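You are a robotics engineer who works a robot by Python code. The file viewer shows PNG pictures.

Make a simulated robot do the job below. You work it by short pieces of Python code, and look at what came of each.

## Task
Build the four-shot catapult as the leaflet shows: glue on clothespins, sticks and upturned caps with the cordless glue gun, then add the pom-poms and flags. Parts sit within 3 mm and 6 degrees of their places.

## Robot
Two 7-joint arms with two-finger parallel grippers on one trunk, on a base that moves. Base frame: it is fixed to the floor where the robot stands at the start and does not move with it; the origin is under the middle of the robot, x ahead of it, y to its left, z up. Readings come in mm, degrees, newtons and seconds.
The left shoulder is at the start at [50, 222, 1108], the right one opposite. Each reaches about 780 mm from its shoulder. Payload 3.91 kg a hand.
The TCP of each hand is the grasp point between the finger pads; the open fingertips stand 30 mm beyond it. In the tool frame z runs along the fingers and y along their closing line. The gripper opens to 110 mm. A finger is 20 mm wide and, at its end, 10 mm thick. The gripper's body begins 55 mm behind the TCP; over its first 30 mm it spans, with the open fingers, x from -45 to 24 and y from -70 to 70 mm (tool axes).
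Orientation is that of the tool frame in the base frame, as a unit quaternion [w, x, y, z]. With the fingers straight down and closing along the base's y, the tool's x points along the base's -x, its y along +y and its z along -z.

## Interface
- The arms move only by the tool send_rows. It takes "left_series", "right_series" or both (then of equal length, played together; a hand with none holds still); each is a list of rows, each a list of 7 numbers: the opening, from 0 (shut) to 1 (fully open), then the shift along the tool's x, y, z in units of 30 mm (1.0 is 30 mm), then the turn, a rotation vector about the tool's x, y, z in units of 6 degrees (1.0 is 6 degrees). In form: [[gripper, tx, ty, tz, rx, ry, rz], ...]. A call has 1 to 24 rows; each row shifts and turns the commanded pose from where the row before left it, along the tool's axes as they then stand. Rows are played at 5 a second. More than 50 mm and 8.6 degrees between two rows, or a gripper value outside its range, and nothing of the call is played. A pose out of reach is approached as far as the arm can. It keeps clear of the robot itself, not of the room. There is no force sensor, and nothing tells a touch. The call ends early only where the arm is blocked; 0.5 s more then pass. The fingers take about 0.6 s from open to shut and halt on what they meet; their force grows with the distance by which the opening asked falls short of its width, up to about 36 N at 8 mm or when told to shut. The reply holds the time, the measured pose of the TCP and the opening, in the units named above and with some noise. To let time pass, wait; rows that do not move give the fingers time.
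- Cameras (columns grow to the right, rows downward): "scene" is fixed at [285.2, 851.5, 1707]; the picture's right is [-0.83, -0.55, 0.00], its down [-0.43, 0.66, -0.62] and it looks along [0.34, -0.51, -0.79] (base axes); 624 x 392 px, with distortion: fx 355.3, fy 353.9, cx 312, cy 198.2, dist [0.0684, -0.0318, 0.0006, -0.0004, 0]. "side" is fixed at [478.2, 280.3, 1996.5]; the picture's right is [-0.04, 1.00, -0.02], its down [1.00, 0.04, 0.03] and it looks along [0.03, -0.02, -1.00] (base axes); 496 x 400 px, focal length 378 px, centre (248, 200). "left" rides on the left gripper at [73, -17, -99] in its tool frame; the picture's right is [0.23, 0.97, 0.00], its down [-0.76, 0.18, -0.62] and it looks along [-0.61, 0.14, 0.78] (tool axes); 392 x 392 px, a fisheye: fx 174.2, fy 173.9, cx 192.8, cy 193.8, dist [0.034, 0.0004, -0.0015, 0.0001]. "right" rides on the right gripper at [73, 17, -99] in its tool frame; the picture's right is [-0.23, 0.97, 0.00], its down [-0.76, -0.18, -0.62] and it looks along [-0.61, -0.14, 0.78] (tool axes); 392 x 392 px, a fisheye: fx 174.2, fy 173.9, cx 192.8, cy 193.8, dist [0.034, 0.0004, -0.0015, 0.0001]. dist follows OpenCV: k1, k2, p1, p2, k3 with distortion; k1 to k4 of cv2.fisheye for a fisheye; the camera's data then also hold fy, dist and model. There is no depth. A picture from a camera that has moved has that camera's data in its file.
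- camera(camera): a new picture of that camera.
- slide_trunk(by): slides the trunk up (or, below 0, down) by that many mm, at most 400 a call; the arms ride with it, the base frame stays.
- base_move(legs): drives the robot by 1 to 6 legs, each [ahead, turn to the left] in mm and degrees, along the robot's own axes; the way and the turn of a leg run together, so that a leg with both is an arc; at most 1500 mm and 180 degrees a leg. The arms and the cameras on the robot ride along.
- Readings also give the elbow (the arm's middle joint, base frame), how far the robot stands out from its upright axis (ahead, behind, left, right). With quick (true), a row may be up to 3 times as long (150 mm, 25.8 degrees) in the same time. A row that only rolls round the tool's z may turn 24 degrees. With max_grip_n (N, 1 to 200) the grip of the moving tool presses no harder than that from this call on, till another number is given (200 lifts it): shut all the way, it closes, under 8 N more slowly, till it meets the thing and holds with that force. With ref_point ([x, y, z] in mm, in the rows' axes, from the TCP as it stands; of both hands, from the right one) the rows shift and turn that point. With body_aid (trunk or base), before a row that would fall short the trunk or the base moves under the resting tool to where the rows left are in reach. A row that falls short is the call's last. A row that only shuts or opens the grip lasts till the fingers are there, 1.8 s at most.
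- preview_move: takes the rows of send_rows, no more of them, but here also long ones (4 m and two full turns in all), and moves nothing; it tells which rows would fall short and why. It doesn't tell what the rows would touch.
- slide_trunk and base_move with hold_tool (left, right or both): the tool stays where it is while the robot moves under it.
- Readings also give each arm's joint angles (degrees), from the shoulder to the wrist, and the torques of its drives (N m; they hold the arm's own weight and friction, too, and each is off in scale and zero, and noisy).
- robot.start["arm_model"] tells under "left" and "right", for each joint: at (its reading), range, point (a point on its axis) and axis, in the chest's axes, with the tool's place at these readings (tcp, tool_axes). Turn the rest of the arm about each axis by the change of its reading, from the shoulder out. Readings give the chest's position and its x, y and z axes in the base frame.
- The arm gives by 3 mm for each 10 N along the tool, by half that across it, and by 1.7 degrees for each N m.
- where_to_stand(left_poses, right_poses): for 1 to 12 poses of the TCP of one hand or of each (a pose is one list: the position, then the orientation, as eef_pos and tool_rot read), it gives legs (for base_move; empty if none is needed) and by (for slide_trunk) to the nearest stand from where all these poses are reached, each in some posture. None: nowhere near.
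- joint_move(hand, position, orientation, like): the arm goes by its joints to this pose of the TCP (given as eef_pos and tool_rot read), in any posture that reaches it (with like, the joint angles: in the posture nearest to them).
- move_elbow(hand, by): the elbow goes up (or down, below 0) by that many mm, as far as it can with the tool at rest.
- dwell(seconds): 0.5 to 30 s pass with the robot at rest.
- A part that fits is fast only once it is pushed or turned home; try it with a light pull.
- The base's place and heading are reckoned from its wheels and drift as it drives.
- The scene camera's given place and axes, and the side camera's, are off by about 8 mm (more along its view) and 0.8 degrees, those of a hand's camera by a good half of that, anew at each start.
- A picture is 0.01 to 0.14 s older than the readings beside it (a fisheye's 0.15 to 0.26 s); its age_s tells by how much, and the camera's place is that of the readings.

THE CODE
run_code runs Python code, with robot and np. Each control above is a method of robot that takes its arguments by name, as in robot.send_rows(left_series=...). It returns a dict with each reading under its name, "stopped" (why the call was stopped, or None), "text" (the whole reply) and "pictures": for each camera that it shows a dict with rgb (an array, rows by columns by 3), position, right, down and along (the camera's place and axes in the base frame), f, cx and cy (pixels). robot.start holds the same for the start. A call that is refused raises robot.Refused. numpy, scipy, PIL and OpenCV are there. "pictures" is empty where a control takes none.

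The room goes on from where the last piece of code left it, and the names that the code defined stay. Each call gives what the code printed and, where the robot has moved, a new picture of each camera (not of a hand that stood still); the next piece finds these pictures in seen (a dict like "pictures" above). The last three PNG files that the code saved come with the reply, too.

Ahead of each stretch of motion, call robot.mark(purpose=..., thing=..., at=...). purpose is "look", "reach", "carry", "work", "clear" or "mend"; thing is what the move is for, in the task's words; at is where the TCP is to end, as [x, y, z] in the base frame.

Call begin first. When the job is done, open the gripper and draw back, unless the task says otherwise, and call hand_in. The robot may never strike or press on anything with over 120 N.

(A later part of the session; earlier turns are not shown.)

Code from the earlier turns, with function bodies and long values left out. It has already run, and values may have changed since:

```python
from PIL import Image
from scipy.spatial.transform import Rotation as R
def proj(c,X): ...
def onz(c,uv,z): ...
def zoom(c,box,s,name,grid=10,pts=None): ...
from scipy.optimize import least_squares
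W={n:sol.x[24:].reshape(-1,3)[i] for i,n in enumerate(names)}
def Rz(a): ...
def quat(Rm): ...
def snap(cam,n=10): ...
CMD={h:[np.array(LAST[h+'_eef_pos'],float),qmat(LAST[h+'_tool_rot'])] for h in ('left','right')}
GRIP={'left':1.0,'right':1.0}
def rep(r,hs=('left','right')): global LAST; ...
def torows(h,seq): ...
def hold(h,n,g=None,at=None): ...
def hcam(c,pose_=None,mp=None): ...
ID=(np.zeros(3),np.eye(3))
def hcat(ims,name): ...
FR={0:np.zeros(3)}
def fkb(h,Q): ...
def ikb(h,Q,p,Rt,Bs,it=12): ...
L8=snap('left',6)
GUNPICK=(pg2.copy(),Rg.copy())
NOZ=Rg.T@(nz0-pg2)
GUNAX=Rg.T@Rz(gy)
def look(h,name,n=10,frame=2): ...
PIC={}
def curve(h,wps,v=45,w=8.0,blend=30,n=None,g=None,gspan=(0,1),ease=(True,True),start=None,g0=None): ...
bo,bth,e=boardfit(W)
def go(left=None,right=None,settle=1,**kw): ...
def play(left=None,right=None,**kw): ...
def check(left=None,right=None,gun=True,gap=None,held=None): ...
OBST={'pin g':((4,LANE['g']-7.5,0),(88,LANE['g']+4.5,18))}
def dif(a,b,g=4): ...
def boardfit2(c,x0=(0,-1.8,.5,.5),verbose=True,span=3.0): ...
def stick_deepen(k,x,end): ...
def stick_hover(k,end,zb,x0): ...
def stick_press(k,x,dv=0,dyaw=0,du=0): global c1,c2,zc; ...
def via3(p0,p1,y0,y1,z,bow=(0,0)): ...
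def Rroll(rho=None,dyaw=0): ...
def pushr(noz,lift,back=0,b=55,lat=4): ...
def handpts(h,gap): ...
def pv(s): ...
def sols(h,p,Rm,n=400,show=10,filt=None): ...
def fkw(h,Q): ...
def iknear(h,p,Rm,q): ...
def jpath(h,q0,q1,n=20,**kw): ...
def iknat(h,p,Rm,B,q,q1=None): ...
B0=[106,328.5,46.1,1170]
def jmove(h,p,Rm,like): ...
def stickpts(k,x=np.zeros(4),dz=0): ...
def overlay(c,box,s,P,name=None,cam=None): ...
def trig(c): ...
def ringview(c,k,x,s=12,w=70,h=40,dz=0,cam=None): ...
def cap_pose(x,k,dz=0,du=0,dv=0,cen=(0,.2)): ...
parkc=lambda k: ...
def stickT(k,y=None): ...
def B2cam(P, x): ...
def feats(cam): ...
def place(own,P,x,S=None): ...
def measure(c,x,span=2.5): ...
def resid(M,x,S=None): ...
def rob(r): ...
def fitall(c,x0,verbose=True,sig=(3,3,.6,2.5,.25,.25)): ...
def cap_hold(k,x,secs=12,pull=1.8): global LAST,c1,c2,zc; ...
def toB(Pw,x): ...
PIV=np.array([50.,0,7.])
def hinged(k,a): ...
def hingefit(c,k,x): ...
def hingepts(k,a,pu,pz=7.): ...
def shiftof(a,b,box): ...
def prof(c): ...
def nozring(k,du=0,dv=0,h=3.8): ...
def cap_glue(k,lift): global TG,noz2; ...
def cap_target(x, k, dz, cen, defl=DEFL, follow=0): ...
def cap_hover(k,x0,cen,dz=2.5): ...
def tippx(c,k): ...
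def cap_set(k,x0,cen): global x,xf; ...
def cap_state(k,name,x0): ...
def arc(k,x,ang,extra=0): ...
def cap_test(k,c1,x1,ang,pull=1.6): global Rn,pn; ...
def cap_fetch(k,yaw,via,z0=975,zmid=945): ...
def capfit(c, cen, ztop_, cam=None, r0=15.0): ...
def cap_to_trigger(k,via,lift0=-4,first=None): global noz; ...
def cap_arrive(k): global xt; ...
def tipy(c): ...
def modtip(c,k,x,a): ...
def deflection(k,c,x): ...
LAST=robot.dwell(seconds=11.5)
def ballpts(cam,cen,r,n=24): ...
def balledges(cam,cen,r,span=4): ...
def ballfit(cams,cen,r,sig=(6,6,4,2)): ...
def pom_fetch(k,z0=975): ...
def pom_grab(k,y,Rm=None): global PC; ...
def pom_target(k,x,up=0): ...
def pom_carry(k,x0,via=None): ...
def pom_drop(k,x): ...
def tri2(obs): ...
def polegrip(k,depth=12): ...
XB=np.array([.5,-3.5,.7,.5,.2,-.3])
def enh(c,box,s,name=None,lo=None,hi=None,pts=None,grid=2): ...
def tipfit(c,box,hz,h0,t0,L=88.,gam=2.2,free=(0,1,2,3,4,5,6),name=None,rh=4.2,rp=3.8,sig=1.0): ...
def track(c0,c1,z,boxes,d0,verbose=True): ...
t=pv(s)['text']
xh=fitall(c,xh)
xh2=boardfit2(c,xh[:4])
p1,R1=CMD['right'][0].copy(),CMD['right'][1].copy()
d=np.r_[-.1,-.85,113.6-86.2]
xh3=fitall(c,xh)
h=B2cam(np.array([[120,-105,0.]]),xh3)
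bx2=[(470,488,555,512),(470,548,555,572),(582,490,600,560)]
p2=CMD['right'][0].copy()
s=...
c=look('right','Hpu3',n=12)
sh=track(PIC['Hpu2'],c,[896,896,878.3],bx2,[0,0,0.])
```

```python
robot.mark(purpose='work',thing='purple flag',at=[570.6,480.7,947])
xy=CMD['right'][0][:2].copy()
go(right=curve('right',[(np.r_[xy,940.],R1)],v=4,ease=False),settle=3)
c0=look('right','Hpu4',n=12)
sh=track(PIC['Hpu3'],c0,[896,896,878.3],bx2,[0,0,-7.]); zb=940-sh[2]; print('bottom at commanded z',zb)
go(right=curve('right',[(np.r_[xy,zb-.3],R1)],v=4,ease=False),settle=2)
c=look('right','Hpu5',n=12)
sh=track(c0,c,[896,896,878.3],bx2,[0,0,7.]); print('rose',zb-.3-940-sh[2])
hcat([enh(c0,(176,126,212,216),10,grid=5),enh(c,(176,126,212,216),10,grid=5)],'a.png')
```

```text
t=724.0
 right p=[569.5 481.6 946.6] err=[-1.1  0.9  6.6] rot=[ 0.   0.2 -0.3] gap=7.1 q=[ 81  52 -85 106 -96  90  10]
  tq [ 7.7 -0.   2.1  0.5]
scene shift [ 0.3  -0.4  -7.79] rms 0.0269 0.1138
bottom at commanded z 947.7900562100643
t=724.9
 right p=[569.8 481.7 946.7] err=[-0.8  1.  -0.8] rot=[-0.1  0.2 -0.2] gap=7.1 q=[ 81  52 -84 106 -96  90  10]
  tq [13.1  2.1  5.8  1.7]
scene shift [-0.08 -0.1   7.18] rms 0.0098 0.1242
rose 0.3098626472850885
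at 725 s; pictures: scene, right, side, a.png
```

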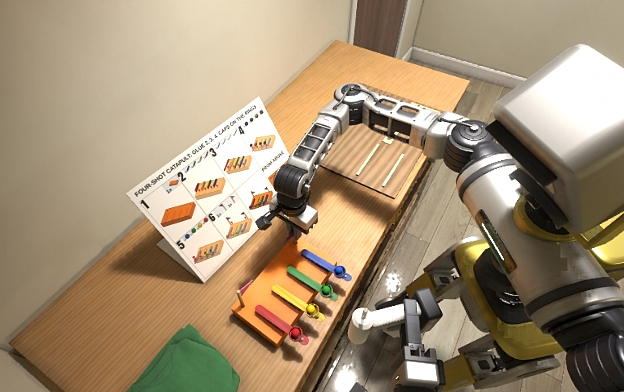

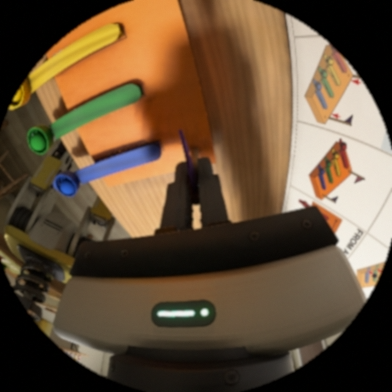

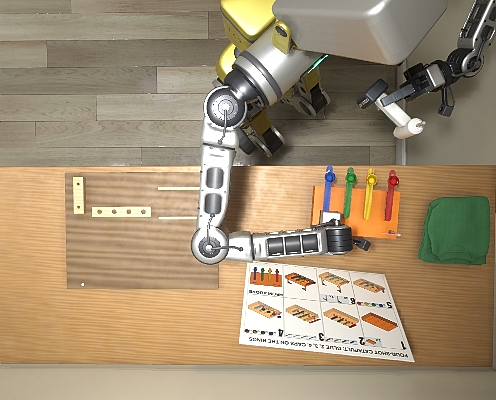

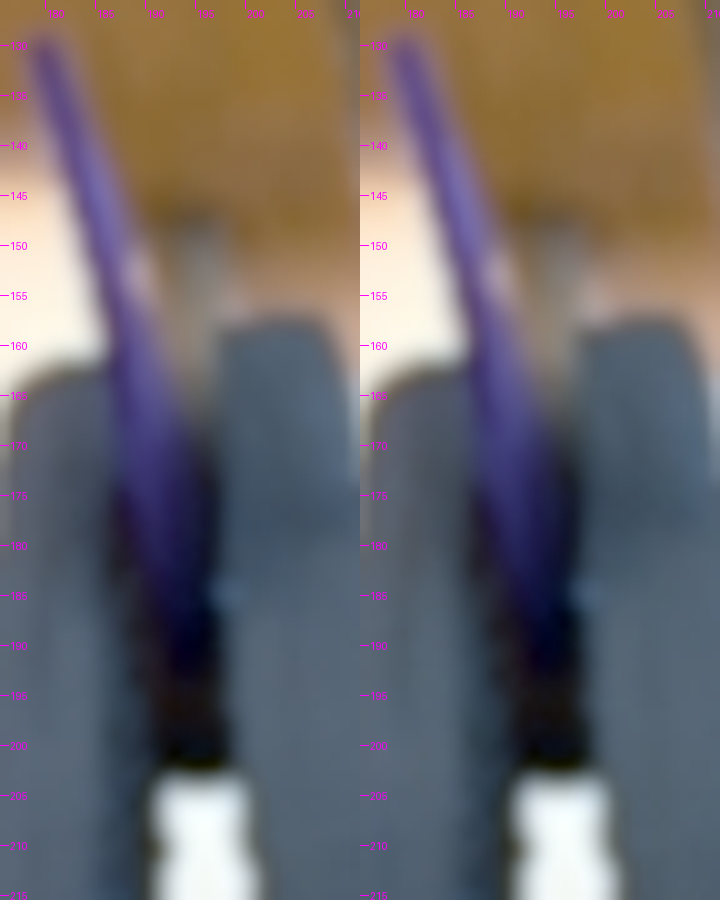

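```python
c0=PIC['Hpu5']; z0=CMD['right'][0][2]
for i in range(1,5):
    play(right=[(np.r_[xy,z0+.6*i],R1,0)])
    c=look('right','tmp',n=8); sh=track(c0,c,[896,896,878.3],bx2,[0,0,.3]); rise=.6*i-sh[2]
    print('step',i,'rise %.2f'%rise)
    if rise>1.0: break
```

```text
t=725.4
 right p=[569.5 481.6 947.2] err=[-1.1  0.9 -0.9] rot=[ 0.1  0.2 -0.2] gap=7.1 q=[ 81  53 -84 106 -96  90  10]
  tq [15.1  2.3  6.5  1.6]
scene shift [0.02 0.01 0.63] rms 0.006 0.1222
step 1 rise -0.03
t=725.6
 right p=[569.5 481.5 947.2] err=[-1.1  0.8 -1.5] rot=[ 0.1  0.2 -0.2] gap=7.1 q=[ 81  53 -84 106 -96  90  10]
  tq [14.7  1.1  6.6  1.2]
scene shift [-0.32  0.41  1.02] rms 0.0167 0.1222
step 2 rise 0.18
t=726.0
 right p=[570.  481.8 948.8] err=[-0.6  1.1 -0.5] rot=[ 0.1  0.2 -0.2] gap=7.1 q=[ 81  53 -84 106 -96  90  10]
  tq [16.1  0.9  6.6  1.3]
scene shift [-0.36  0.36  1.6 ] rms 0.0162 0.1222
step 3 rise 0.20
t=726.3
 right p=[570.  481.8 949. ] err=[-0.6  1.1 -0.9] rot=[ 0.1  0.2 -0.2] gap=7.1 q=[ 81  53 -84 106 -96  90  10]
  tq [15.9  1.   6.6  1.5]
scene shift [-0.44  0.37  1.29] rms 0.0183 0.1222
step 4 rise 1.11
at 726 s; pictures: scene, side
```

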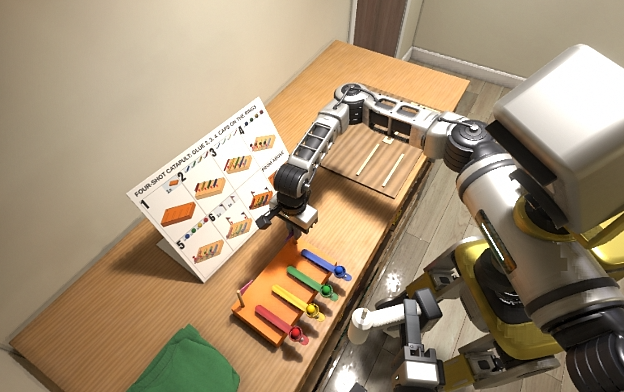

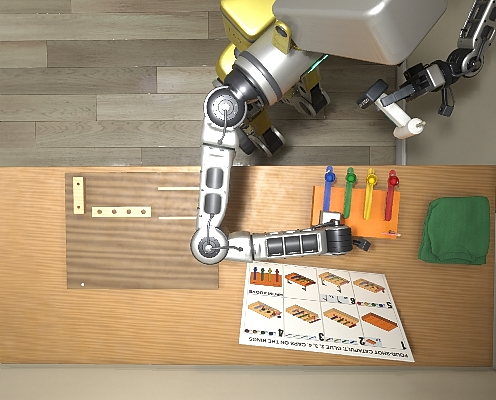

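```python
go(right=curve('right',[(np.r_[xy,946.6],R1)],v=2.5,ease=False),settle=1)
robot.mark(purpose='clear',thing='purple flag',at=[570.6,480.7,1015])
play(right=hold('right',1,26/110)+hold('right',1,26/110))
c=look('right','Hpu6',n=12); ci=hcam(c,ID)
pts=proj(ci,np.array([[0,0,z] for z in np.linspace(-11,71,6)]+[[47,0,7.]]))
zoom(c,(165,115,225,220),9,'a.png',pts=pts,grid=5)
print(np.round(LAST['base_pos'],1) if 'base_pos' in LAST else [k for k in LAST.keys()])
```

```text
t=727.0
 right p=[570.7 482.1 947.6] err=[0.1 1.4 1. ] rot=[ 0.1  0.2 -0.2] gap=7.1 q=[ 81  53 -84 106 -96  90  10]
  tq [14.1  0.6  6.2  1.1]
t=727.8
 right p=[568.6 481.2 945.1] err=[-2.   0.5 -1.5] rot=[-0.1  0.2 -0.2] gap=26.0 q=[ 80  53 -85 106 -96  89  10]
  tq [15.6  1.9  6.7  1.5]
['stopped', 'text', 'time', 'left_eef_pos', 'left_tool_rot', 'left_finger_gap', 'left_joint angles', 'left_joint torques', 'left_elbow', 'right_eef_pos', 'right_tool_rot', 'right_finger_gap', 'right_joint angles', 'right_joint torques', 'right_elbow', "right joints allow a turn about the tool's z of", 'trunk travel left (down, up)', 'robot x, y, heading', 'stands out', 'chest position', 'chest axes', 'pictures']
at 728 s; pictures: scene, right, side, a.png
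```

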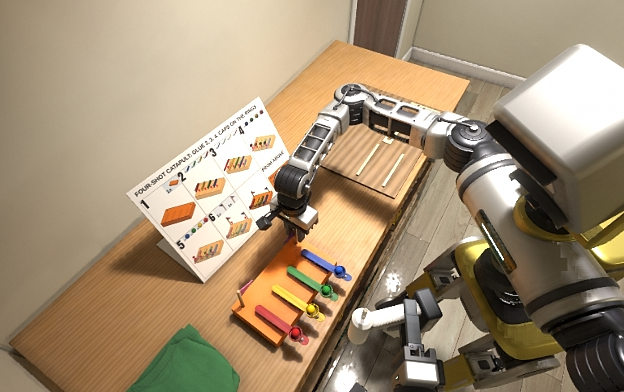

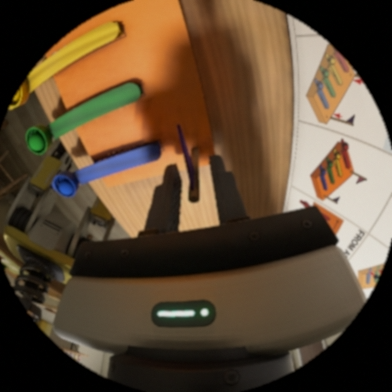

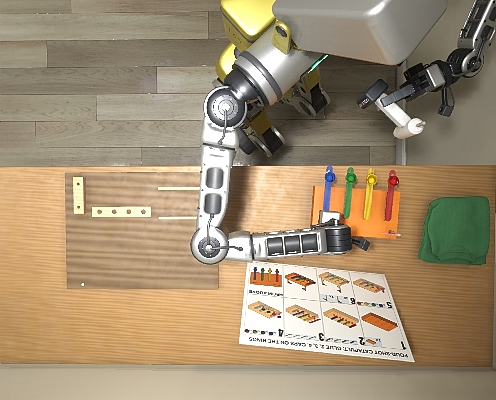

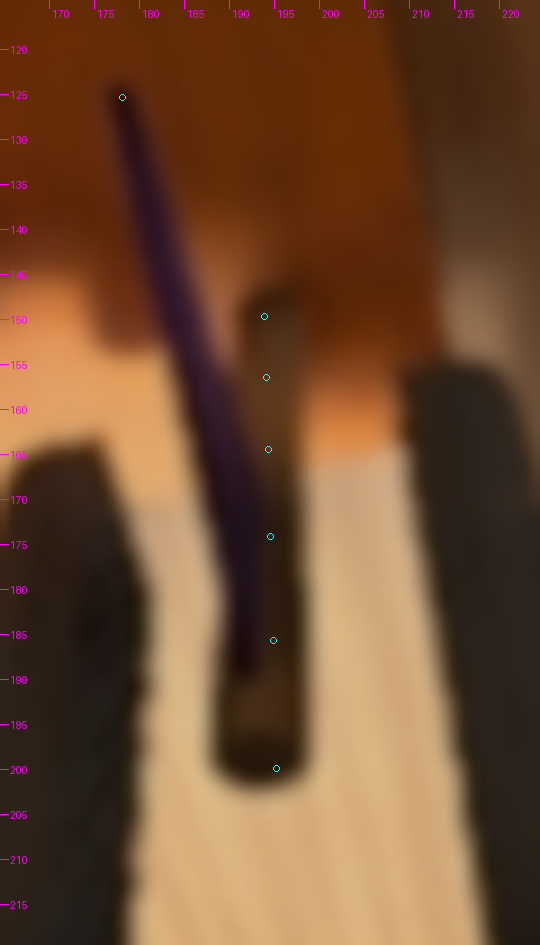

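```python
c=look('left','Lend',n=10)
for n in ['L1','L2','L3','L4','L5','L6','L7','L8','L9','L10']:
    d=globals()[n]; print(n,np.round(d['position']),np.round(d['cmd'][0],1) if 'cmd' in d else None,d.get('gap'),d.get('t'))
ims=[Image.fromarray(globals()[n]['rgb']) for n in ['L5','L6','L7']]; hcat(ims,'a.png')
ims=[Image.fromarray(globals()[n]['rgb']) for n in ['L8','L9','L10']]+[Image.fromarray(c['rgb'])]; hcat(ims,'b.png')
```

```text
L1 [ 434.  389. 1092.] None None None
L2 [ 706.   24. 1093.] [ 689.3  -76.1 1019.2] None None
L3 [ 709.  -78. 1010.] [ 696.  -179.2  937.2] None None
L4 [ 710. -152. 1012.] [ 698.9 -252.7  938. ] None None
L5 [ 711. -152. 1013.] [ 698.9 -252.7  938. ] None None
L6 [ 711. -152. 1012.] [ 698.9 -252.7  938. ] None None
L7 [ 701. -170. 1006.] [ 688.2 -239.8  901.8] None None
L8 [ 701. -170. 1006.] [ 688.2 -239.8  901.8] None None
L9 [ 564.  -61. 1163.] [ 550.  -131.1 1060. ] None None
L10 [-116.  481. 1224.] [ -50.   508.5 1121.7] None None
at 728 s; pictures: a.png, b.png
```

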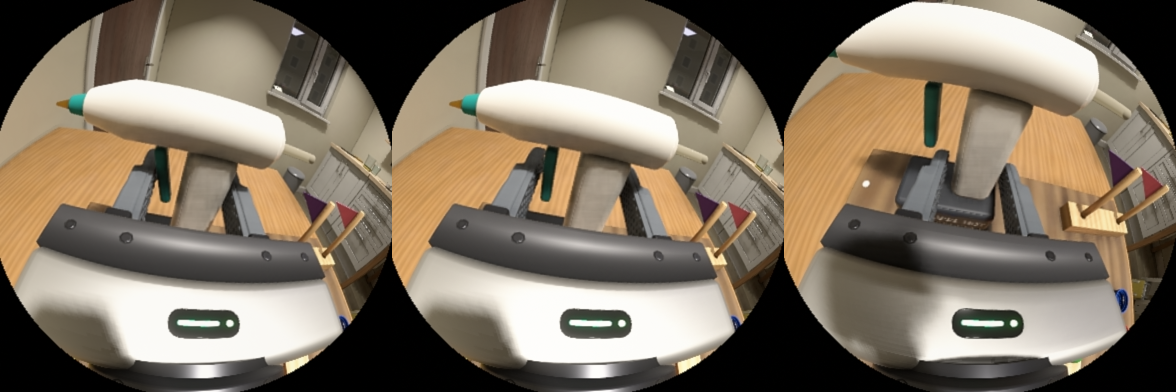

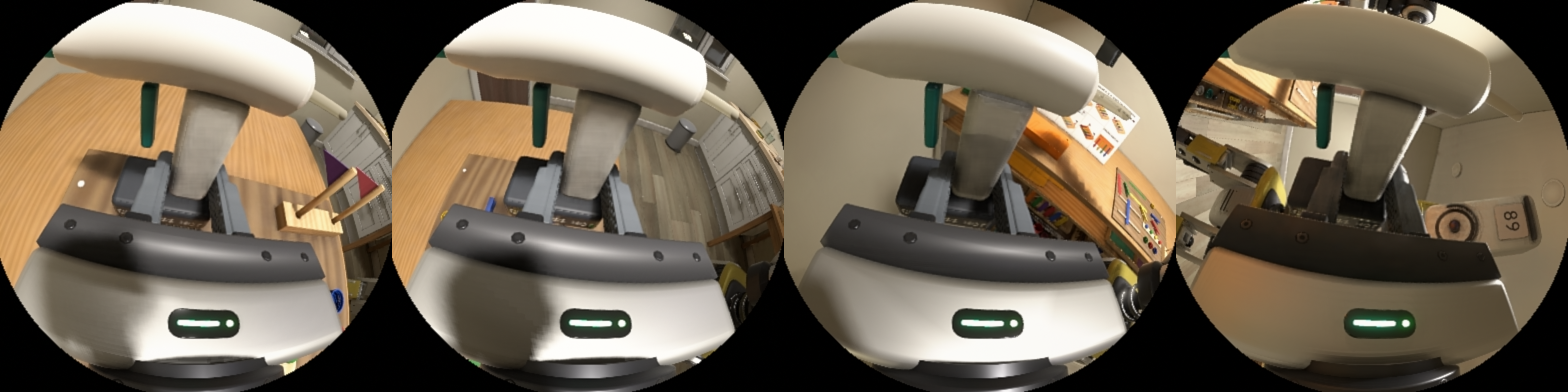

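```python
f=FR[1]; Rm=Rz(f[2]); GT=Rm@(GUNPICK[0]-PIV)+PIV+[f[0],f[1],0]; GR=Rm@GUNPICK[1]; print(GT,GR.round(3),PIV)
print('nozzle',GT+GR@NOZ,W['nozzle'])
hcat([zoom(L8,(90,60,290,240),3.5,None,grid=20),zoom(PIC['Lend'],(90,60,290,240),3.5,None,grid=20)],'a.png')
def elb(h,q,B): return (Rz(B[2])@fkb(h,np.array(q,float)[None])[2][0,3]+[B[0],B[1],B[3]]).round()
for by in (328,260,200,140):
  for th in (-60,-75,-90):
    B=[100,by,th,1170]; o=[]
    for q1 in (95,):
        q,e=iknat('left',GT,GR,B,[q1,50,-110,60,0,50,-20]); o.append((q.tolist(),e,elb('left',q,B).tolist()))
    print(B,o)
print(robot.where_to_stand(left_poses=[[float(a) for a in np.r_[GT,quat(GR)]],[float(a) for a in np.r_[GT+[0,0,80],quat(GR)]]])['text'])
```

```text
[ 682.66356509 -206.21968461  901.78828201] [[ 0.018 -0.999  0.051]
 [-0.342 -0.054 -0.938]
 [ 0.94   0.    -0.342]] [50.  0.  7.]
nozzle [ 791.71573043 -213.4961942   984.5       ] [ 795.41409758 -226.99972902  983.95090122]
[100, 328, -60, 1170] [([95, 9, -180, 47, 116, 33, -136], 36.1, [505.0, 164.0, 1176.0])]
[100, 328, -75, 1170] [([95, 29, -180, 54, -64, -42, 37], 1.3, [534.0, 122.0, 1173.0])]
[100, 328, -90, 1170] [([95, 71, -145, 68, 90, 27, -161], 0.0, [600.0, 169.0, 1163.0])]
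[100, 260, -60, 1170] [([95, 15, -180, 54, 115, 43, -142], 2.8, [528.0, 117.0, 1175.0])]
[100, 260, -75, 1170] [([95, 58, -145, 71, -86, -27, 15], 0.0, [609.0, 170.0, 1168.0])]
[100, 260, -90, 1170] [([95, 87, -138, 81, -97, -23, 12], 0.0, [619.0, 180.0, 1158.0])]
[100, 200, -60, 1170] [([95, 40, -148, 69, 93, 30, -160], 0.0, [594.0, 156.0, 1174.0])]
[100, 200, -75, 1170] [([95, 71, -139, 83, 88, 24, -171], 0.0, [624.0, 174.0, 1165.0])]
[100, 200, -90, 1170] [([95, 100, -135, 90, -108, -21, 13], 0.0, [618.0, 186.0, 1153.0])]
[100, 140, -60, 1170] [([95, 55, -142, 81, 86, 27, -167], 0.0, [613.0, 169.0, 1170.0])]
[100, 140, -75, 1170] [([95, 84, -137, 91, -102, -22, 9], 0.0, [624.0, 181.0, 1159.0])]
[100, 140, -90, 1170] [([95, 112, -134, 96, -124, -20, 23], 0.0, [604.0, 187.0, 1148.0])]
legs: [[0.0, 45.0], [-530.3, 0.0], [0.0, -105.0]]
by: -100.0
at 728 s; pictures: scene, side, a.png
```

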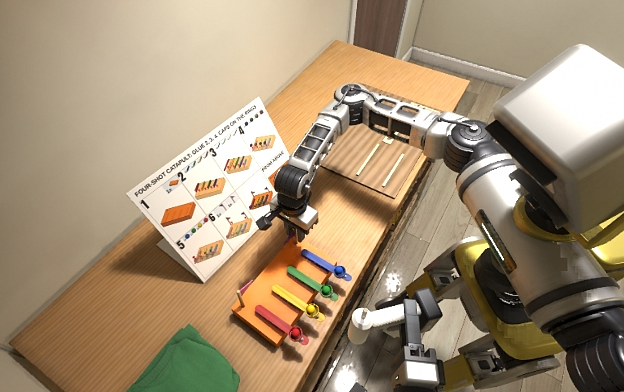

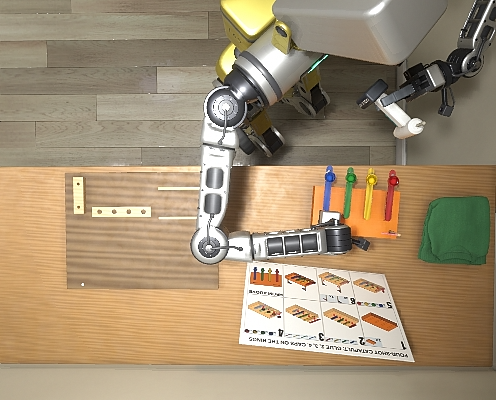

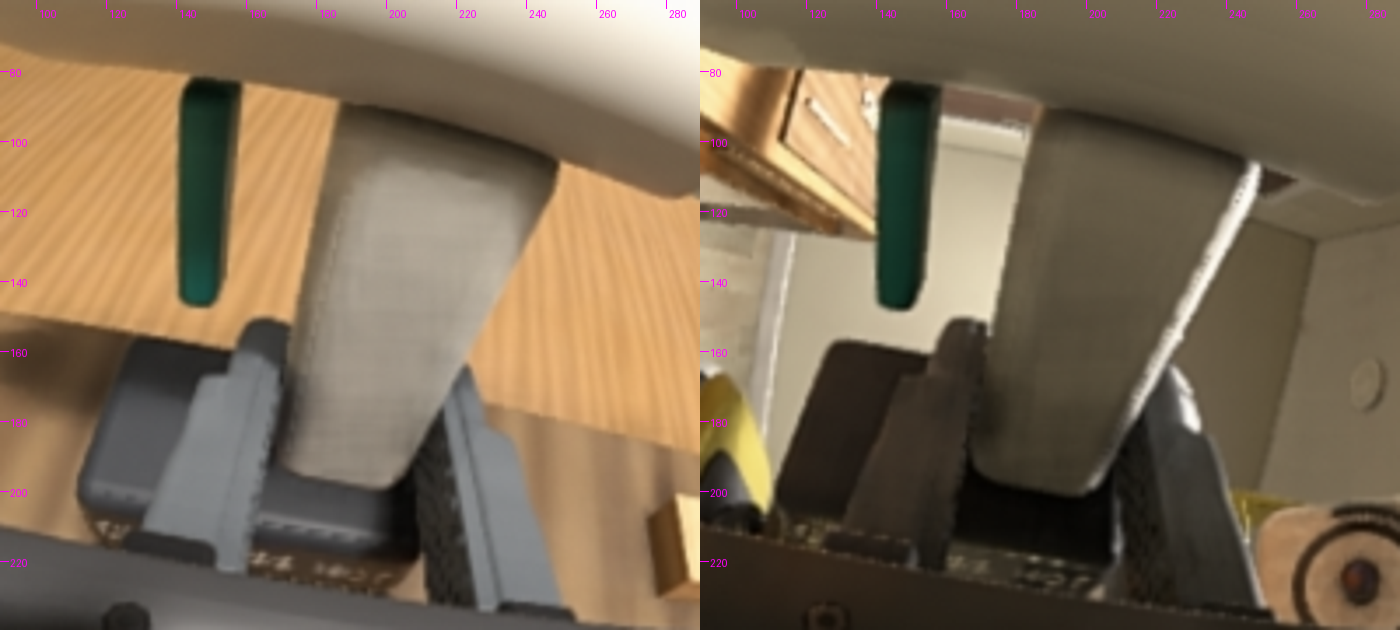

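```python
def blob(c,uv,r=5):
    x,y=int(uv[0]),int(uv[1]); a=c['f32'][y-r:y+r+1,x-r:x+r+1,2]; w=np.maximum(a-(np.median(a)+.5*(a.max()-np.median(a))),0); Y,X=np.mgrid[y-r:y+r+1,x-r:x+r+1]; return ((w*X).sum()/w.sum(),(w*Y).sum()/w.sum())
o=[(n,blob(PIC[n],uv)) for n,uv in [('Fpk',(361,109)),('Fpk4',(366,113)),('Fpu',(68,168)),('Fpu2',(52,186)),('Fpu4',(65,172))]]; print(o)
for n,uv in o: print(n,onz(hcam(PIC[n]),np.array([uv]),848.5).round(1))
print(tri2(o))
uv=blob(L8,(81,183)); dL=onz(hcam(dict(L8,cam='left')),np.array([uv]),846.)[0]; print('drop in L8',uv,dL,'rel to TCP, tool frame',(dL-GUNPICK[0])@GUNPICK[1])
```

```text
[('Fpk', (np.float64(360.54365884370765), np.float64(109.03142530056222))), ('Fpk4', (np.float64(365.96430421336225), np.float64(112.58341715130058))), ('Fpu', (np.float64(68.12216560647175), np.float64(167.8704304580326))), ('Fpu2', (np.float64(51.82305313920187), np.float64(186.22663107426632))), ('Fpu4', (np.float64(65.01792572297711), np.float64(172.30132298193075)))]
Fpk [[ 798.9 -228.3  848.5]]
Fpk4 [[ 802.7 -228.6  848.5]]
Fpu [[ 802.2 -227.6  848.5]]
Fpu2 [[ 805.2 -226.7  848.5]]
Fpu4 [[ 807.2 -225.4  848.5]]
(array([ 800.7, -228. ,  850.7]), array([ 1.5,  0.2,  0.3, -0.1, -0.2,  0.3,  0.5, -0.2,  1. , -1.1]))
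drop in L8 (np.float64(80.54355284042491), np.float64(183.15560803623686)) [ 798.65442112 -253.70678087  846.        ] rel to TCP, tool frame [ -46.58585846 -109.99979135   35.12043021]
at 728 s; pictures: none, as the robot has not moved
```

```python
GT=np.array([689.2,-216.9,901.8])
def rel2w(p,Rm,B): return Rz(B[2])@np.array([p[0],p[1],0.])+[B[0],B[1],p[2]],Rz(B[2])@Rm
def w2rel(p,Rm,B): return np.r_[(Rz(-B[2])@(np.array(p)-[B[0],B[1],0]))[:2],p[2]],Rz(-B[2])@Rm
def gunup(psi): return Rz(psi)@GUNAX.T
print(np.abs(gunup(3.1)-GR).max())
def sim(h,seq,B,q,every=4):
    q=np.array([q],float); Bs=np.array([B],float); worst=999
    for i,(p,Rm,g) in enumerate(seq):
        q,m=ikb(h,q,p,Rm,Bs,8); worst=min(worst,m[0])
        if i%every==every-1 or i==len(seq)-1: print('   ',i,q[0].round().astype(int),m[0].round(),elb(h,q[0],B))
    return q[0],worst
pl=w2rel(*CMD['left'],B0); print(pl)
car=(np.array([400,230,1085.]),gunup(50))
cw=rel2w(*car,B0); sL=curve('left',[cw],v=40,w=7.5); print(len(sL)); qc,w_=sim('left',sL,B0,LAST['left_joint angles'])
for B in ([95,300,-90,1170],[97,230,-80,1170],[100,140,-65,1170],[105,60,-55,1170]):
    st=rel2w(*car,B); s=curve('left',[(GT+[0,0,70],GR),(GT,GR)],start=st); print(B); sim('left',s,B,qc)
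```

```text
6.972879011690747e-05
(array([ 282.62642142,   83.57157765, 1098.5       ]), array([[ 0.96077915, -0.        , -0.27731465],
       [-0.27731465, -0.        , -0.96077915],
       [ 0.        ,  1.        , -0.        ]]))
15
    3 [ 104   78 -111  129  -15   44  -15] 15.0 [-172.  775. 1182.]
    7 [ 104   87 -105  132  -40   38  -11] 12.0 [-209.  748. 1173.]
    11 [ 101   94 -101  136  -69   27   -7] 8.0 [-235.  724. 1166.]
    14 [  95   97 -100  138  -98   17    5] 6.0 [-245.  714. 1165.]
[95, 300, -90, 1170]
    3 [  91  102 -104  121  -76   10  -22] 23.0 [ 613.  291. 1165.]
    7 [ 116   96 -135   94  -24    5  -72] 12.0 [ 615.  257. 1151.]
    11 [  73   79 -113   69   73   20 -155] 17.0 [ 606.  180. 1140.]
[97, 230, -80, 1170]
    3 [  89   96 -104  117  -78    7  -19] 27.0 [ 616.  283. 1166.]
    7 [  68   83  -92   86   48    6 -141] 31.0 [ 622.  221. 1149.]
    9 [  48   77  -78   77   55   12 -151] 21.0 [ 617.  202. 1114.]
[100, 140, -65, 1170]
    3 [  86   87 -103  114  -79    5  -18] 30.0 [ 606.  280. 1163.]
    7 [ 38  68 -56  84 -36   9 -73] 52.0 [ 604.  225. 1078.]
    8 [ 33  65 -51  82 -35  10 -78] 50.0 [ 598.  222. 1060.]
[105, 60, -55, 1170]
    3 [ 77  82 -95 111 -57   6 -42] 33.0 [ 590.  263. 1155.]
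    7 [ 38  64 -58  86 -31  13 -83] 54.0 [ 585.  217. 1062.]
at 728 s; pictures: none, as the robot has not moved
```

```python
def pvl(s):
    if len(s)>24:
        idx=np.linspace(0,len(s)-1,24).round().astype(int); s=[s[i] for i in idx]
    return robot.preview_move(left_series=torows('left',s))
for B in ([95,328,-90,1170],[95,300,-90,1170],[97,230,-80,1170],[100,140,-65,1170],[105,60,-55,1170],[110,0,-45,1170]):
    f=lambda p,Rm:rel2w(*w2rel(p,Rm,B),B0)
    s=curve('left',[cw,f(GT+[0,0,70],GR),f(GT,GR),f(GT+[0,95,40],GR)]); r=pvl(s); print(B,r['text'][:400],[k for k in r if k not in('text','stopped','pictures')])
```

```text
[95, 328, -90, 1170] every row is in reach ['every row is in reach']
[95, 300, -90, 1170] every row is in reach ['every row is in reach']
[97, 230, -80, 1170] every row is in reach ['every row is in reach']
[100, 140, -65, 1170] every row is in reach ['every row is in reach']
[105, 60, -55, 1170] every row is in reach ['every row is in reach']
[110, 0, -45, 1170] every row is in reach ['every row is in reach']
at 728 s; pictures: scene, side
```

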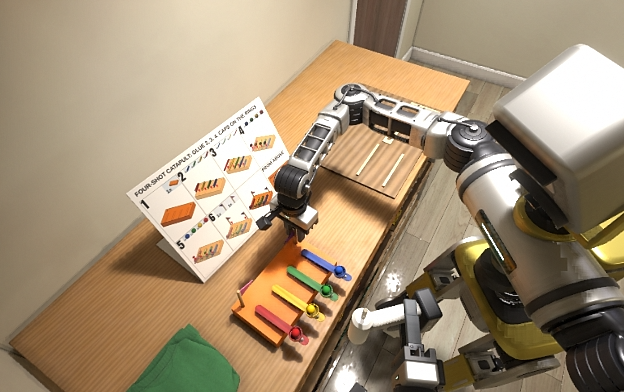

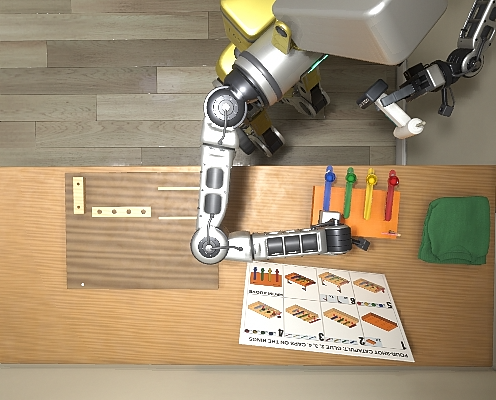

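```python
OBST['flag purple']=((115,-110,0),(125,-55,84))
p0,R1=CMD['right'][0].copy(),CMD['right'][1].copy()
sL=curve('left',[cw],v=40,w=7.5); sR=curve('right',[(p0+[0,0,85],R1)],v=22)
check(left=sL,right=sR); t=pvl(sL)['text']; print(t); assert t.startswith('every row')
robot.mark(purpose='carry',thing='glue gun',at=[689,-217,902])
go(left=sL,right=sR,settle=2)
print(LAST['left_elbow'],LAST['right_elbow'],LAST['stands out'])
c=look('right','Hpu7',n=12); look('left','Lcar',n=6)
zoom(c,(0,0,260,220),4,'a.png',grid=20)
```

```text
15 rows {'r below': (51, 0), 'r pin g': (69, 0), 'r pin b': (31, 0), 'r stick b': (24, 0), 'r stick g': (64, 0), 'r flag purple': (7, 0)}
every row is in reach
t=731.3
 left p=[ 214.8  776.2 1082.2] err=[-2.8 -0.  -2.8] rot=[-0.1 -0.2  0.1] gap=31.6 q=[ 115   99 -119  138  -98   20    3]
 right p=[ 569.4  481.3 1032.1] err=[-1.2  0.6  0.5] rot=[ 0.1  0.2 -0.2] gap=26.0 q=[ 90  52 -81 106 -87  99  10]
  tq [15.4  0.   6.8  0.8]
[-245.7, 710.3, 1148.8] [599.5, 197.1, 1174.0] [523.0, 293.0, 584.0, 511.0]
at 731 s; pictures: scene, right, left, side, a.png
```

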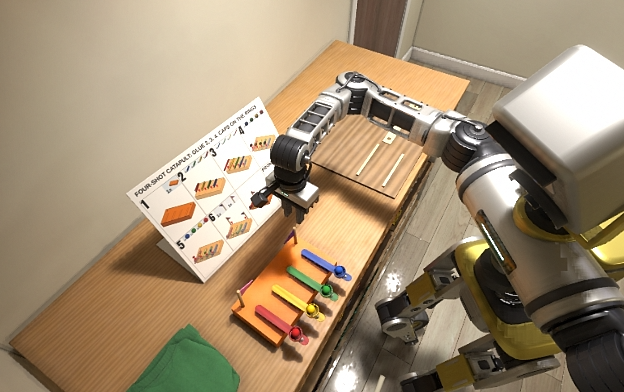

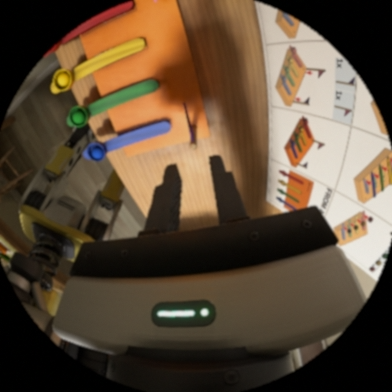

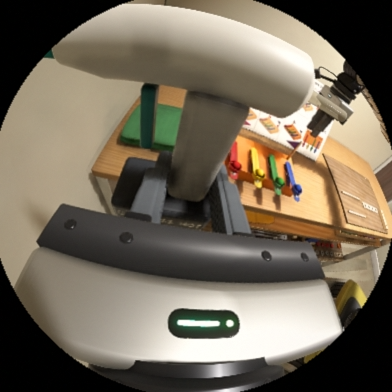

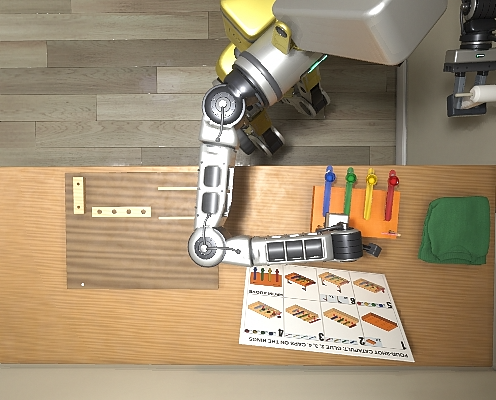

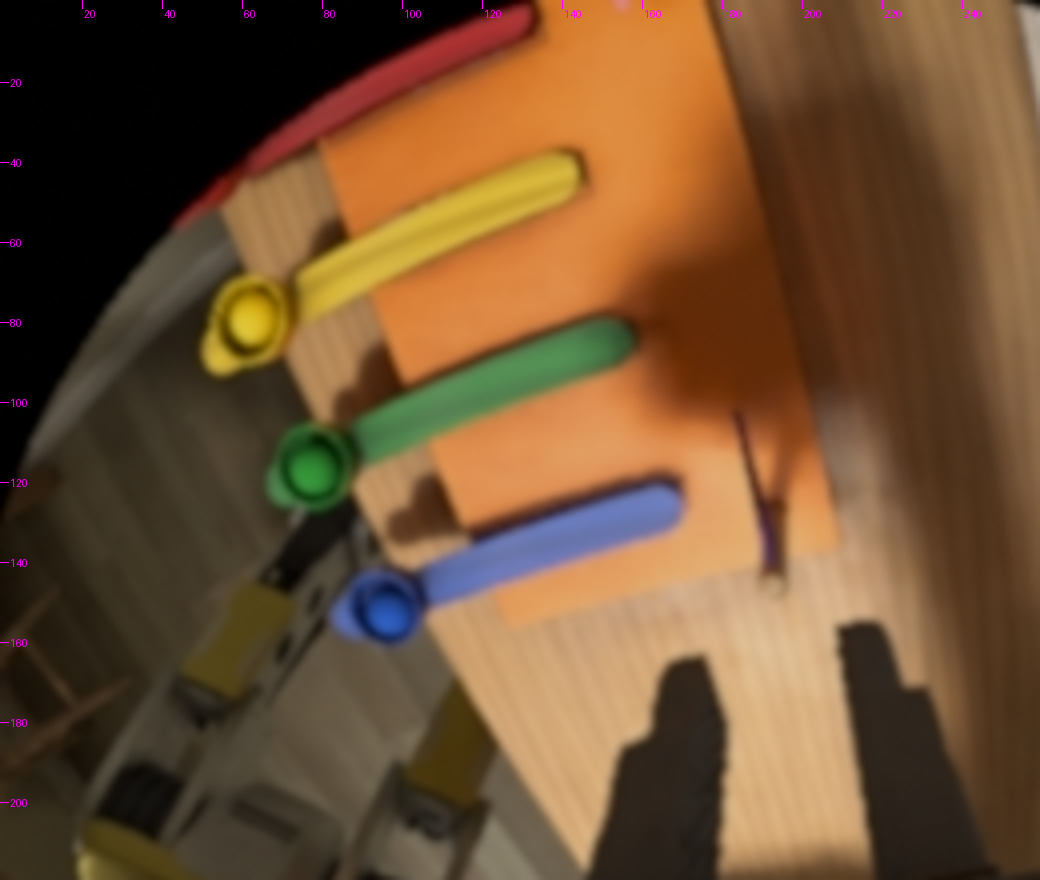

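```python
cs=snap('scene',20); cd=snap('side',20); PIC['s230']=cs; PIC['d230']=cd
def flagpts(x,v):
    sg=-np.sign(v); return B2cam(np.array([[120,v,0],[120,v,41],[120,v,82],[120,v+sg*47,64.],[120,v+sg*4,79],[120,v+sg*4,49]]),x)
xx=fitall(PIC['Hpu7'],XB); xx=fitall(PIC['Hpu7'],xx); c=hcam(PIC['Hpu7'])
a=zoom(c,(170,90,215,160),12,None,pts=proj(c,flagpts(xx,-105)),grid=5)
b=zoom(cs,(225,215,315,320),8,None,grid=10)
d=zoom(cd,(375,215,415,250),16,None,grid=5)
hcat([a,b],'a.png')
cl=hcam(PIC['Lcar']); e=zoom(cl,(220,130,320,210),8,None,pts=proj(cl,np.vstack([flagpts(XB,105),flagpts(XB,-105)])))
hcat([d,e],'b.png')
```

```text
fit [-0.14 -3.85  0.65 -0.77  0.02  0.03] n 301 med px 0.18
fit [-0.14 -3.86  0.65 -0.79  0.02  0.03] n 301 med px 0.18
at 731 s; pictures: a.png, b.png
```

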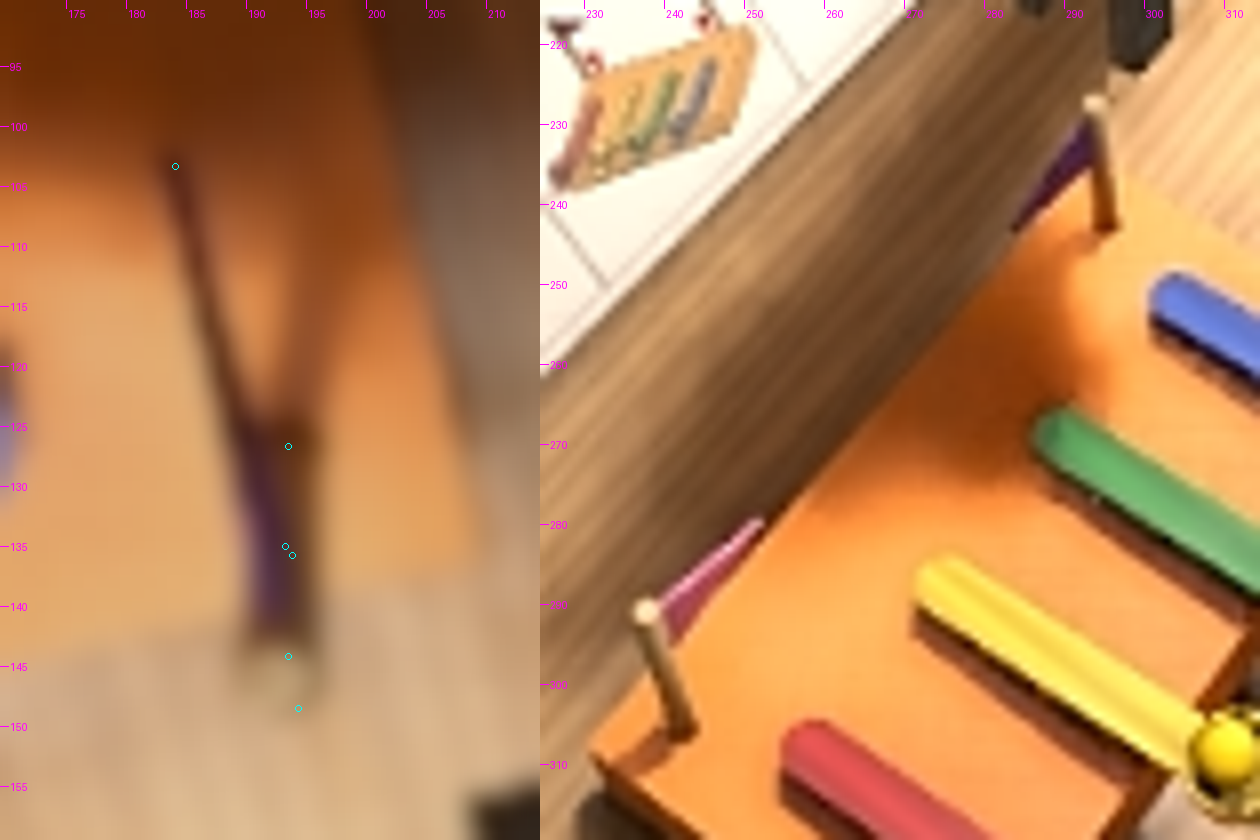

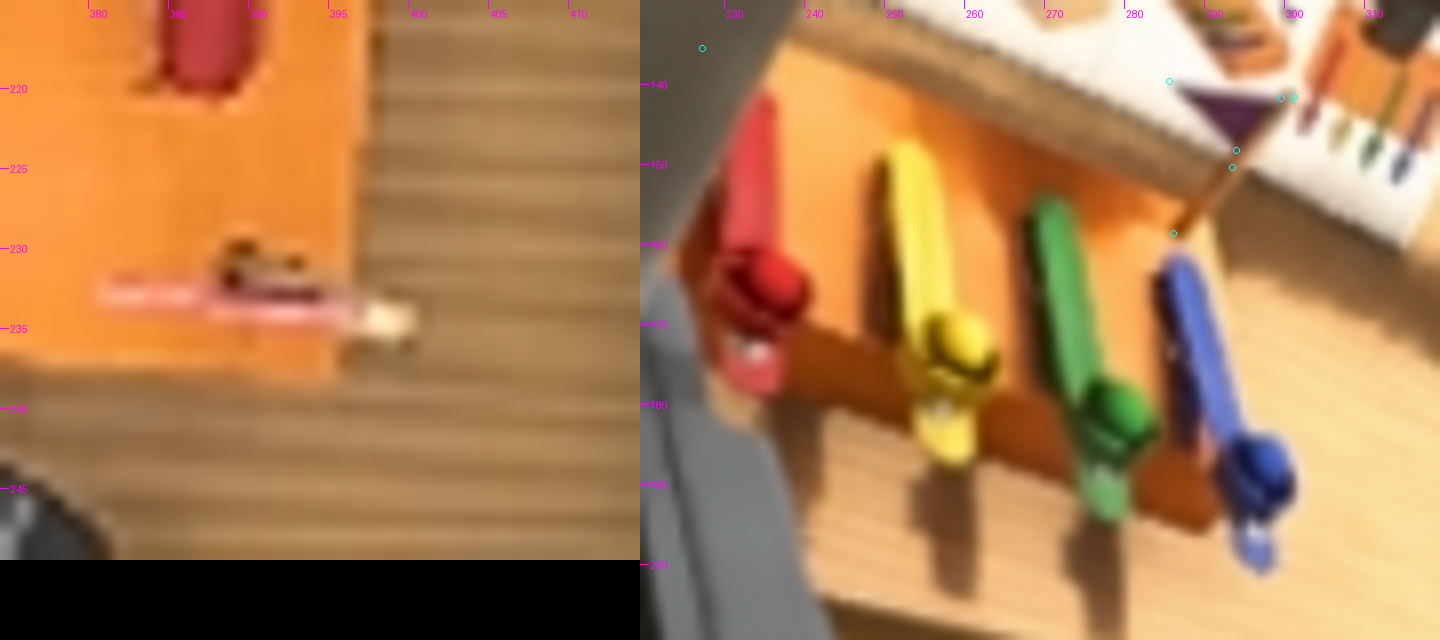

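```python
def flagpose(obs,bd):
    def P(y,v):
        Rm=R.from_rotvec(np.radians([y[0],y[1],0])).as_matrix()@Rz(y[2]); return np.array([[0,0,0],[0,0,82.],[0,-47*np.sign(v),64.]])@Rm.T
    def f(y):
        o=[]
        for c,uv,v in obs:
            h=onz(c,np.array([uv[0]]),878.)[0]; o.append((proj(c,h+P(y,v))-np.array(uv))[1:].ravel())
        return np.concatenate(o)
    r=least_squares(f,[0,0,0.]); print('tilt about x %.1f, about y %.1f, pennant vs board %.1f'%(r.x[0],r.x[1],r.x[2]-bd),r.fun.round(1))
flagpose([(cs,[(242,305.5),(237.7,290.8),(252.5,279.2)],105)],np.degrees(np.arctan2(*(lambda d:(-d[0],d[1]))(onz(cs,np.array([[242,305.5]]),878.)[0]-onz(cs,np.array([[295.3,242.8]]),878.)[0]))))
flagpose([(cs,[(295.3,242.8),(293.7,227.3),(283.5,243.7)],-105)],np.degrees(np.arctan2(*(lambda d:(-d[0],d[1]))(onz(cs,np.array([[242,305.5]]),878.)[0]-onz(cs,np.array([[295.3,242.8]]),878.)[0]))))
e=onz(cd,np.array([[389.6,231.3],[319.3,227.5]]),878.); print(e)
flagpose([(cd,[(389.6,231.3),(398.8,234.5),(380,232.8)],105)],np.degrees(np.arctan2(-(e[0]-e[1])[0],(e[0]-e[1])[1])))
flagpose([(hcam(PIC['Hpu7']),[(193.5,126.6),(192.7,146.4),(183.4,101.3)],-105)],bth+.65)
flagpose([(hcam(PIC['Hpk13']),[(194.4,151.9),(195.5,205.8),(206.0,228.5)],105)],bth+.75)
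```

```text
tilt about x 1.3, about y -1.2, pennant vs board -0.8 [-0.2  0.2  0.3 -0.4]
tilt about x -1.7, about y -0.8, pennant vs board 1.4 [ 0.3 -0.4 -0.2  0.4]
[[592.37198395 676.21780638 878.        ]
 [589.33879718 469.71146692 878.        ]]
tilt about x 2.0, about y -0.4, pennant vs board 0.0 [ 0.3  0.  -0.3 -0. ]
tilt about x -1.8, about y -0.7, pennant vs board -0.8 [ 0.   0.2 -0.1 -0.2]
tilt about x 0.5, about y -0.4, pennant vs board -0.5 [-0. -0.  0.  0.]
at 731 s; pictures: none, as the robot has not moved
```

```python
Bo=[105.7,328.3,46.1,1170]
rel={h:w2rel(*CMD[h],Bo) for h in CMD}
# sweep check
for th in np.arange(46,-91,-4.):
    pass
sw={h:[(*rel2w(*rel[h],[Bo[0],Bo[1],th]),GRIP[h]) for th in np.arange(46,-91,-3.)] for h in CMD}
check(left=sw['left'],right=sw['right'])
robot.mark(purpose='carry',thing='glue gun',at=[689,-217,902])
r=robot.base_move(legs=[[0,-136]]); print(r['text'][:200].split('\n')[0],r['stopped'],r['robot x, y, heading'],r['chest position'])
Bn=list(r['robot x, y, heading'])+[1170]
for h in CMD: CMD[h]=list(rel2w(*rel[h],Bn))
rep(r); print(r['left_elbow'],r['right_elbow'])
c=look('left','Lturn',n=8,frame=3)
```

```text
46 rows {'l flag pink': (71, 13), 'l flag purple': (66, 16), 'r stick b': (97, 0), 'r flag purple': (40, 0)}
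time: 737.2 None [103.9, 330.5, -94.1] [105.5, 328.5, 1169.7]
t=737.2
 left p=[ 311.1  -85.5 1082.7] err=[ 6.5 -0.2 -2.3] rot=[-0.1  0.1  0.6] gap=31.6 q=[ 115   98 -119  138  -99   20    3]
 right p=[-150.1  -89.  1030.9] err=[ 5.6 -4.8 -0.7] rot=[ 0.3 -0.3  0.2] gap=26.0 q=[ 90  52 -81 106 -87  99  10]
[622.8, 268.1, 1149.8] [-355.2, 110.0, 1175.4]
at 737 s; pictures: scene, right, left, side
```

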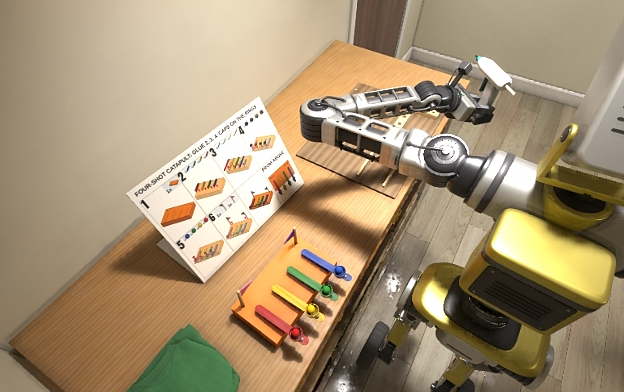

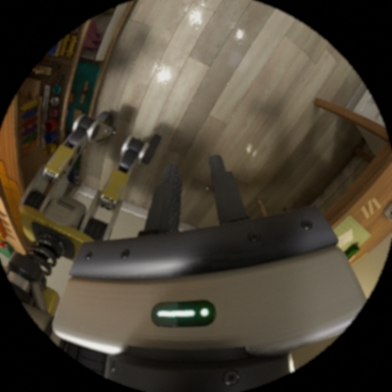

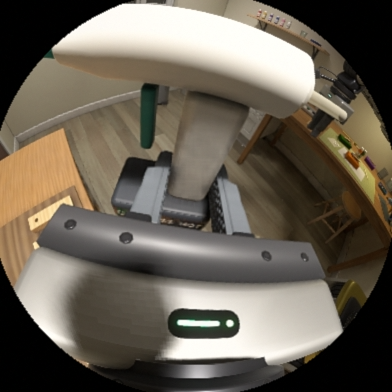

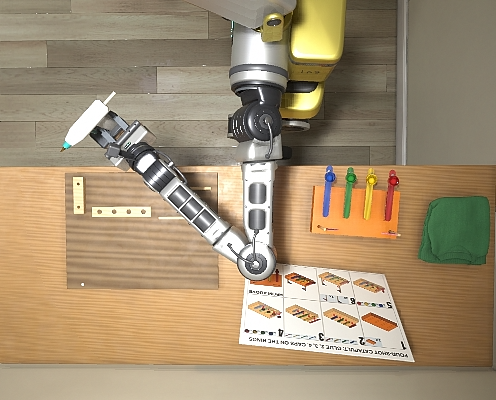

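```python
ax=np.array(LAST['chest axes']); print(ax); hd=np.degrees(np.arctan2(ax[0][1],ax[0][0])); print(hd)
Bn=[105.5,328.5,-93.6 if abs(hd+93.6)>1 else hd,1170]
for h in CMD: CMD[h]=list(rel2w(*rel[h],Bn))
rep(LAST)
cs=snap('scene',10); cd=snap('side',10)
nz=CMD['left'][0]+CMD['left'][1]@NOZ
# holder corners in the left picture tell the frame error
cl=hcam(PIC['Lturn']); hp_=np.array([[488.6,-247.8,867],[558.5,-244.3,867]])
a=zoom(cl,(0,120,100,270),6,None,pts=proj(cl,np.vstack([hp_,[W['tray NR']]])))
hcat([a,zoom(cd,(40,80,140,230),6,None,pts=proj(cd,np.vstack([[nz],hp_])))],'a.png')
s=curve('left',[(GT+[-40,10,95],gunup(-1)),(GT+[0,0,42],GR)],v=[45,22],blend=60); print(pvl(s)['text'],len(s)); check(left=s); sim('left',s,Bn,LAST['left_joint angles'],2)
```

```text
[[-0.0642 -0.9979 -0.0002]
 [ 0.9979 -0.0642  0.    ]
 [ 0.     -0.0002  1.    ]]
-93.68105687261607
t=737.2
 left p=[ 311.1  -85.5 1082.7] err=[ 1.9  0.3 -2.3] rot=[-0.1  0.1  0.2] gap=31.6 q=[ 115   98 -119  138  -99   20    3]
 right p=[-150.1  -89.  1030.9] err=[ 1.  -1.  -0.7] rot=[ 0.3 -0.2 -0.2] gap=26.0 q=[ 90  52 -81 106 -87  99  10]
every row is in reach 13
13 rows {'l below': (42, 12)}
    1 [ 107  102 -113  132  -92   18   -5] 12.0 [ 621.  285. 1150.]
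    3 [ 102  104 -111  122  -84   13  -14] 22.0 [ 620.  295. 1152.]
    5 [  99  102 -112  111  -76    9  -22] 33.0 [ 621.  287. 1156.]
    7 [ 104   98 -120   97  -58    5  -37] 27.0 [ 622.  265. 1155.]
    9 [ 136   94 -147   84   -3    3  -89] -80.0 [ 621.  239. 1152.]
    11 [ 111   84 -145   76   74   14 -155] 2.0 [ 615.  201. 1169.]
    12 [  89   84 -122   73   70   14 -152] 20.0 [ 615.  200. 1158.]
at 737 s; pictures: scene, side, a.png
```

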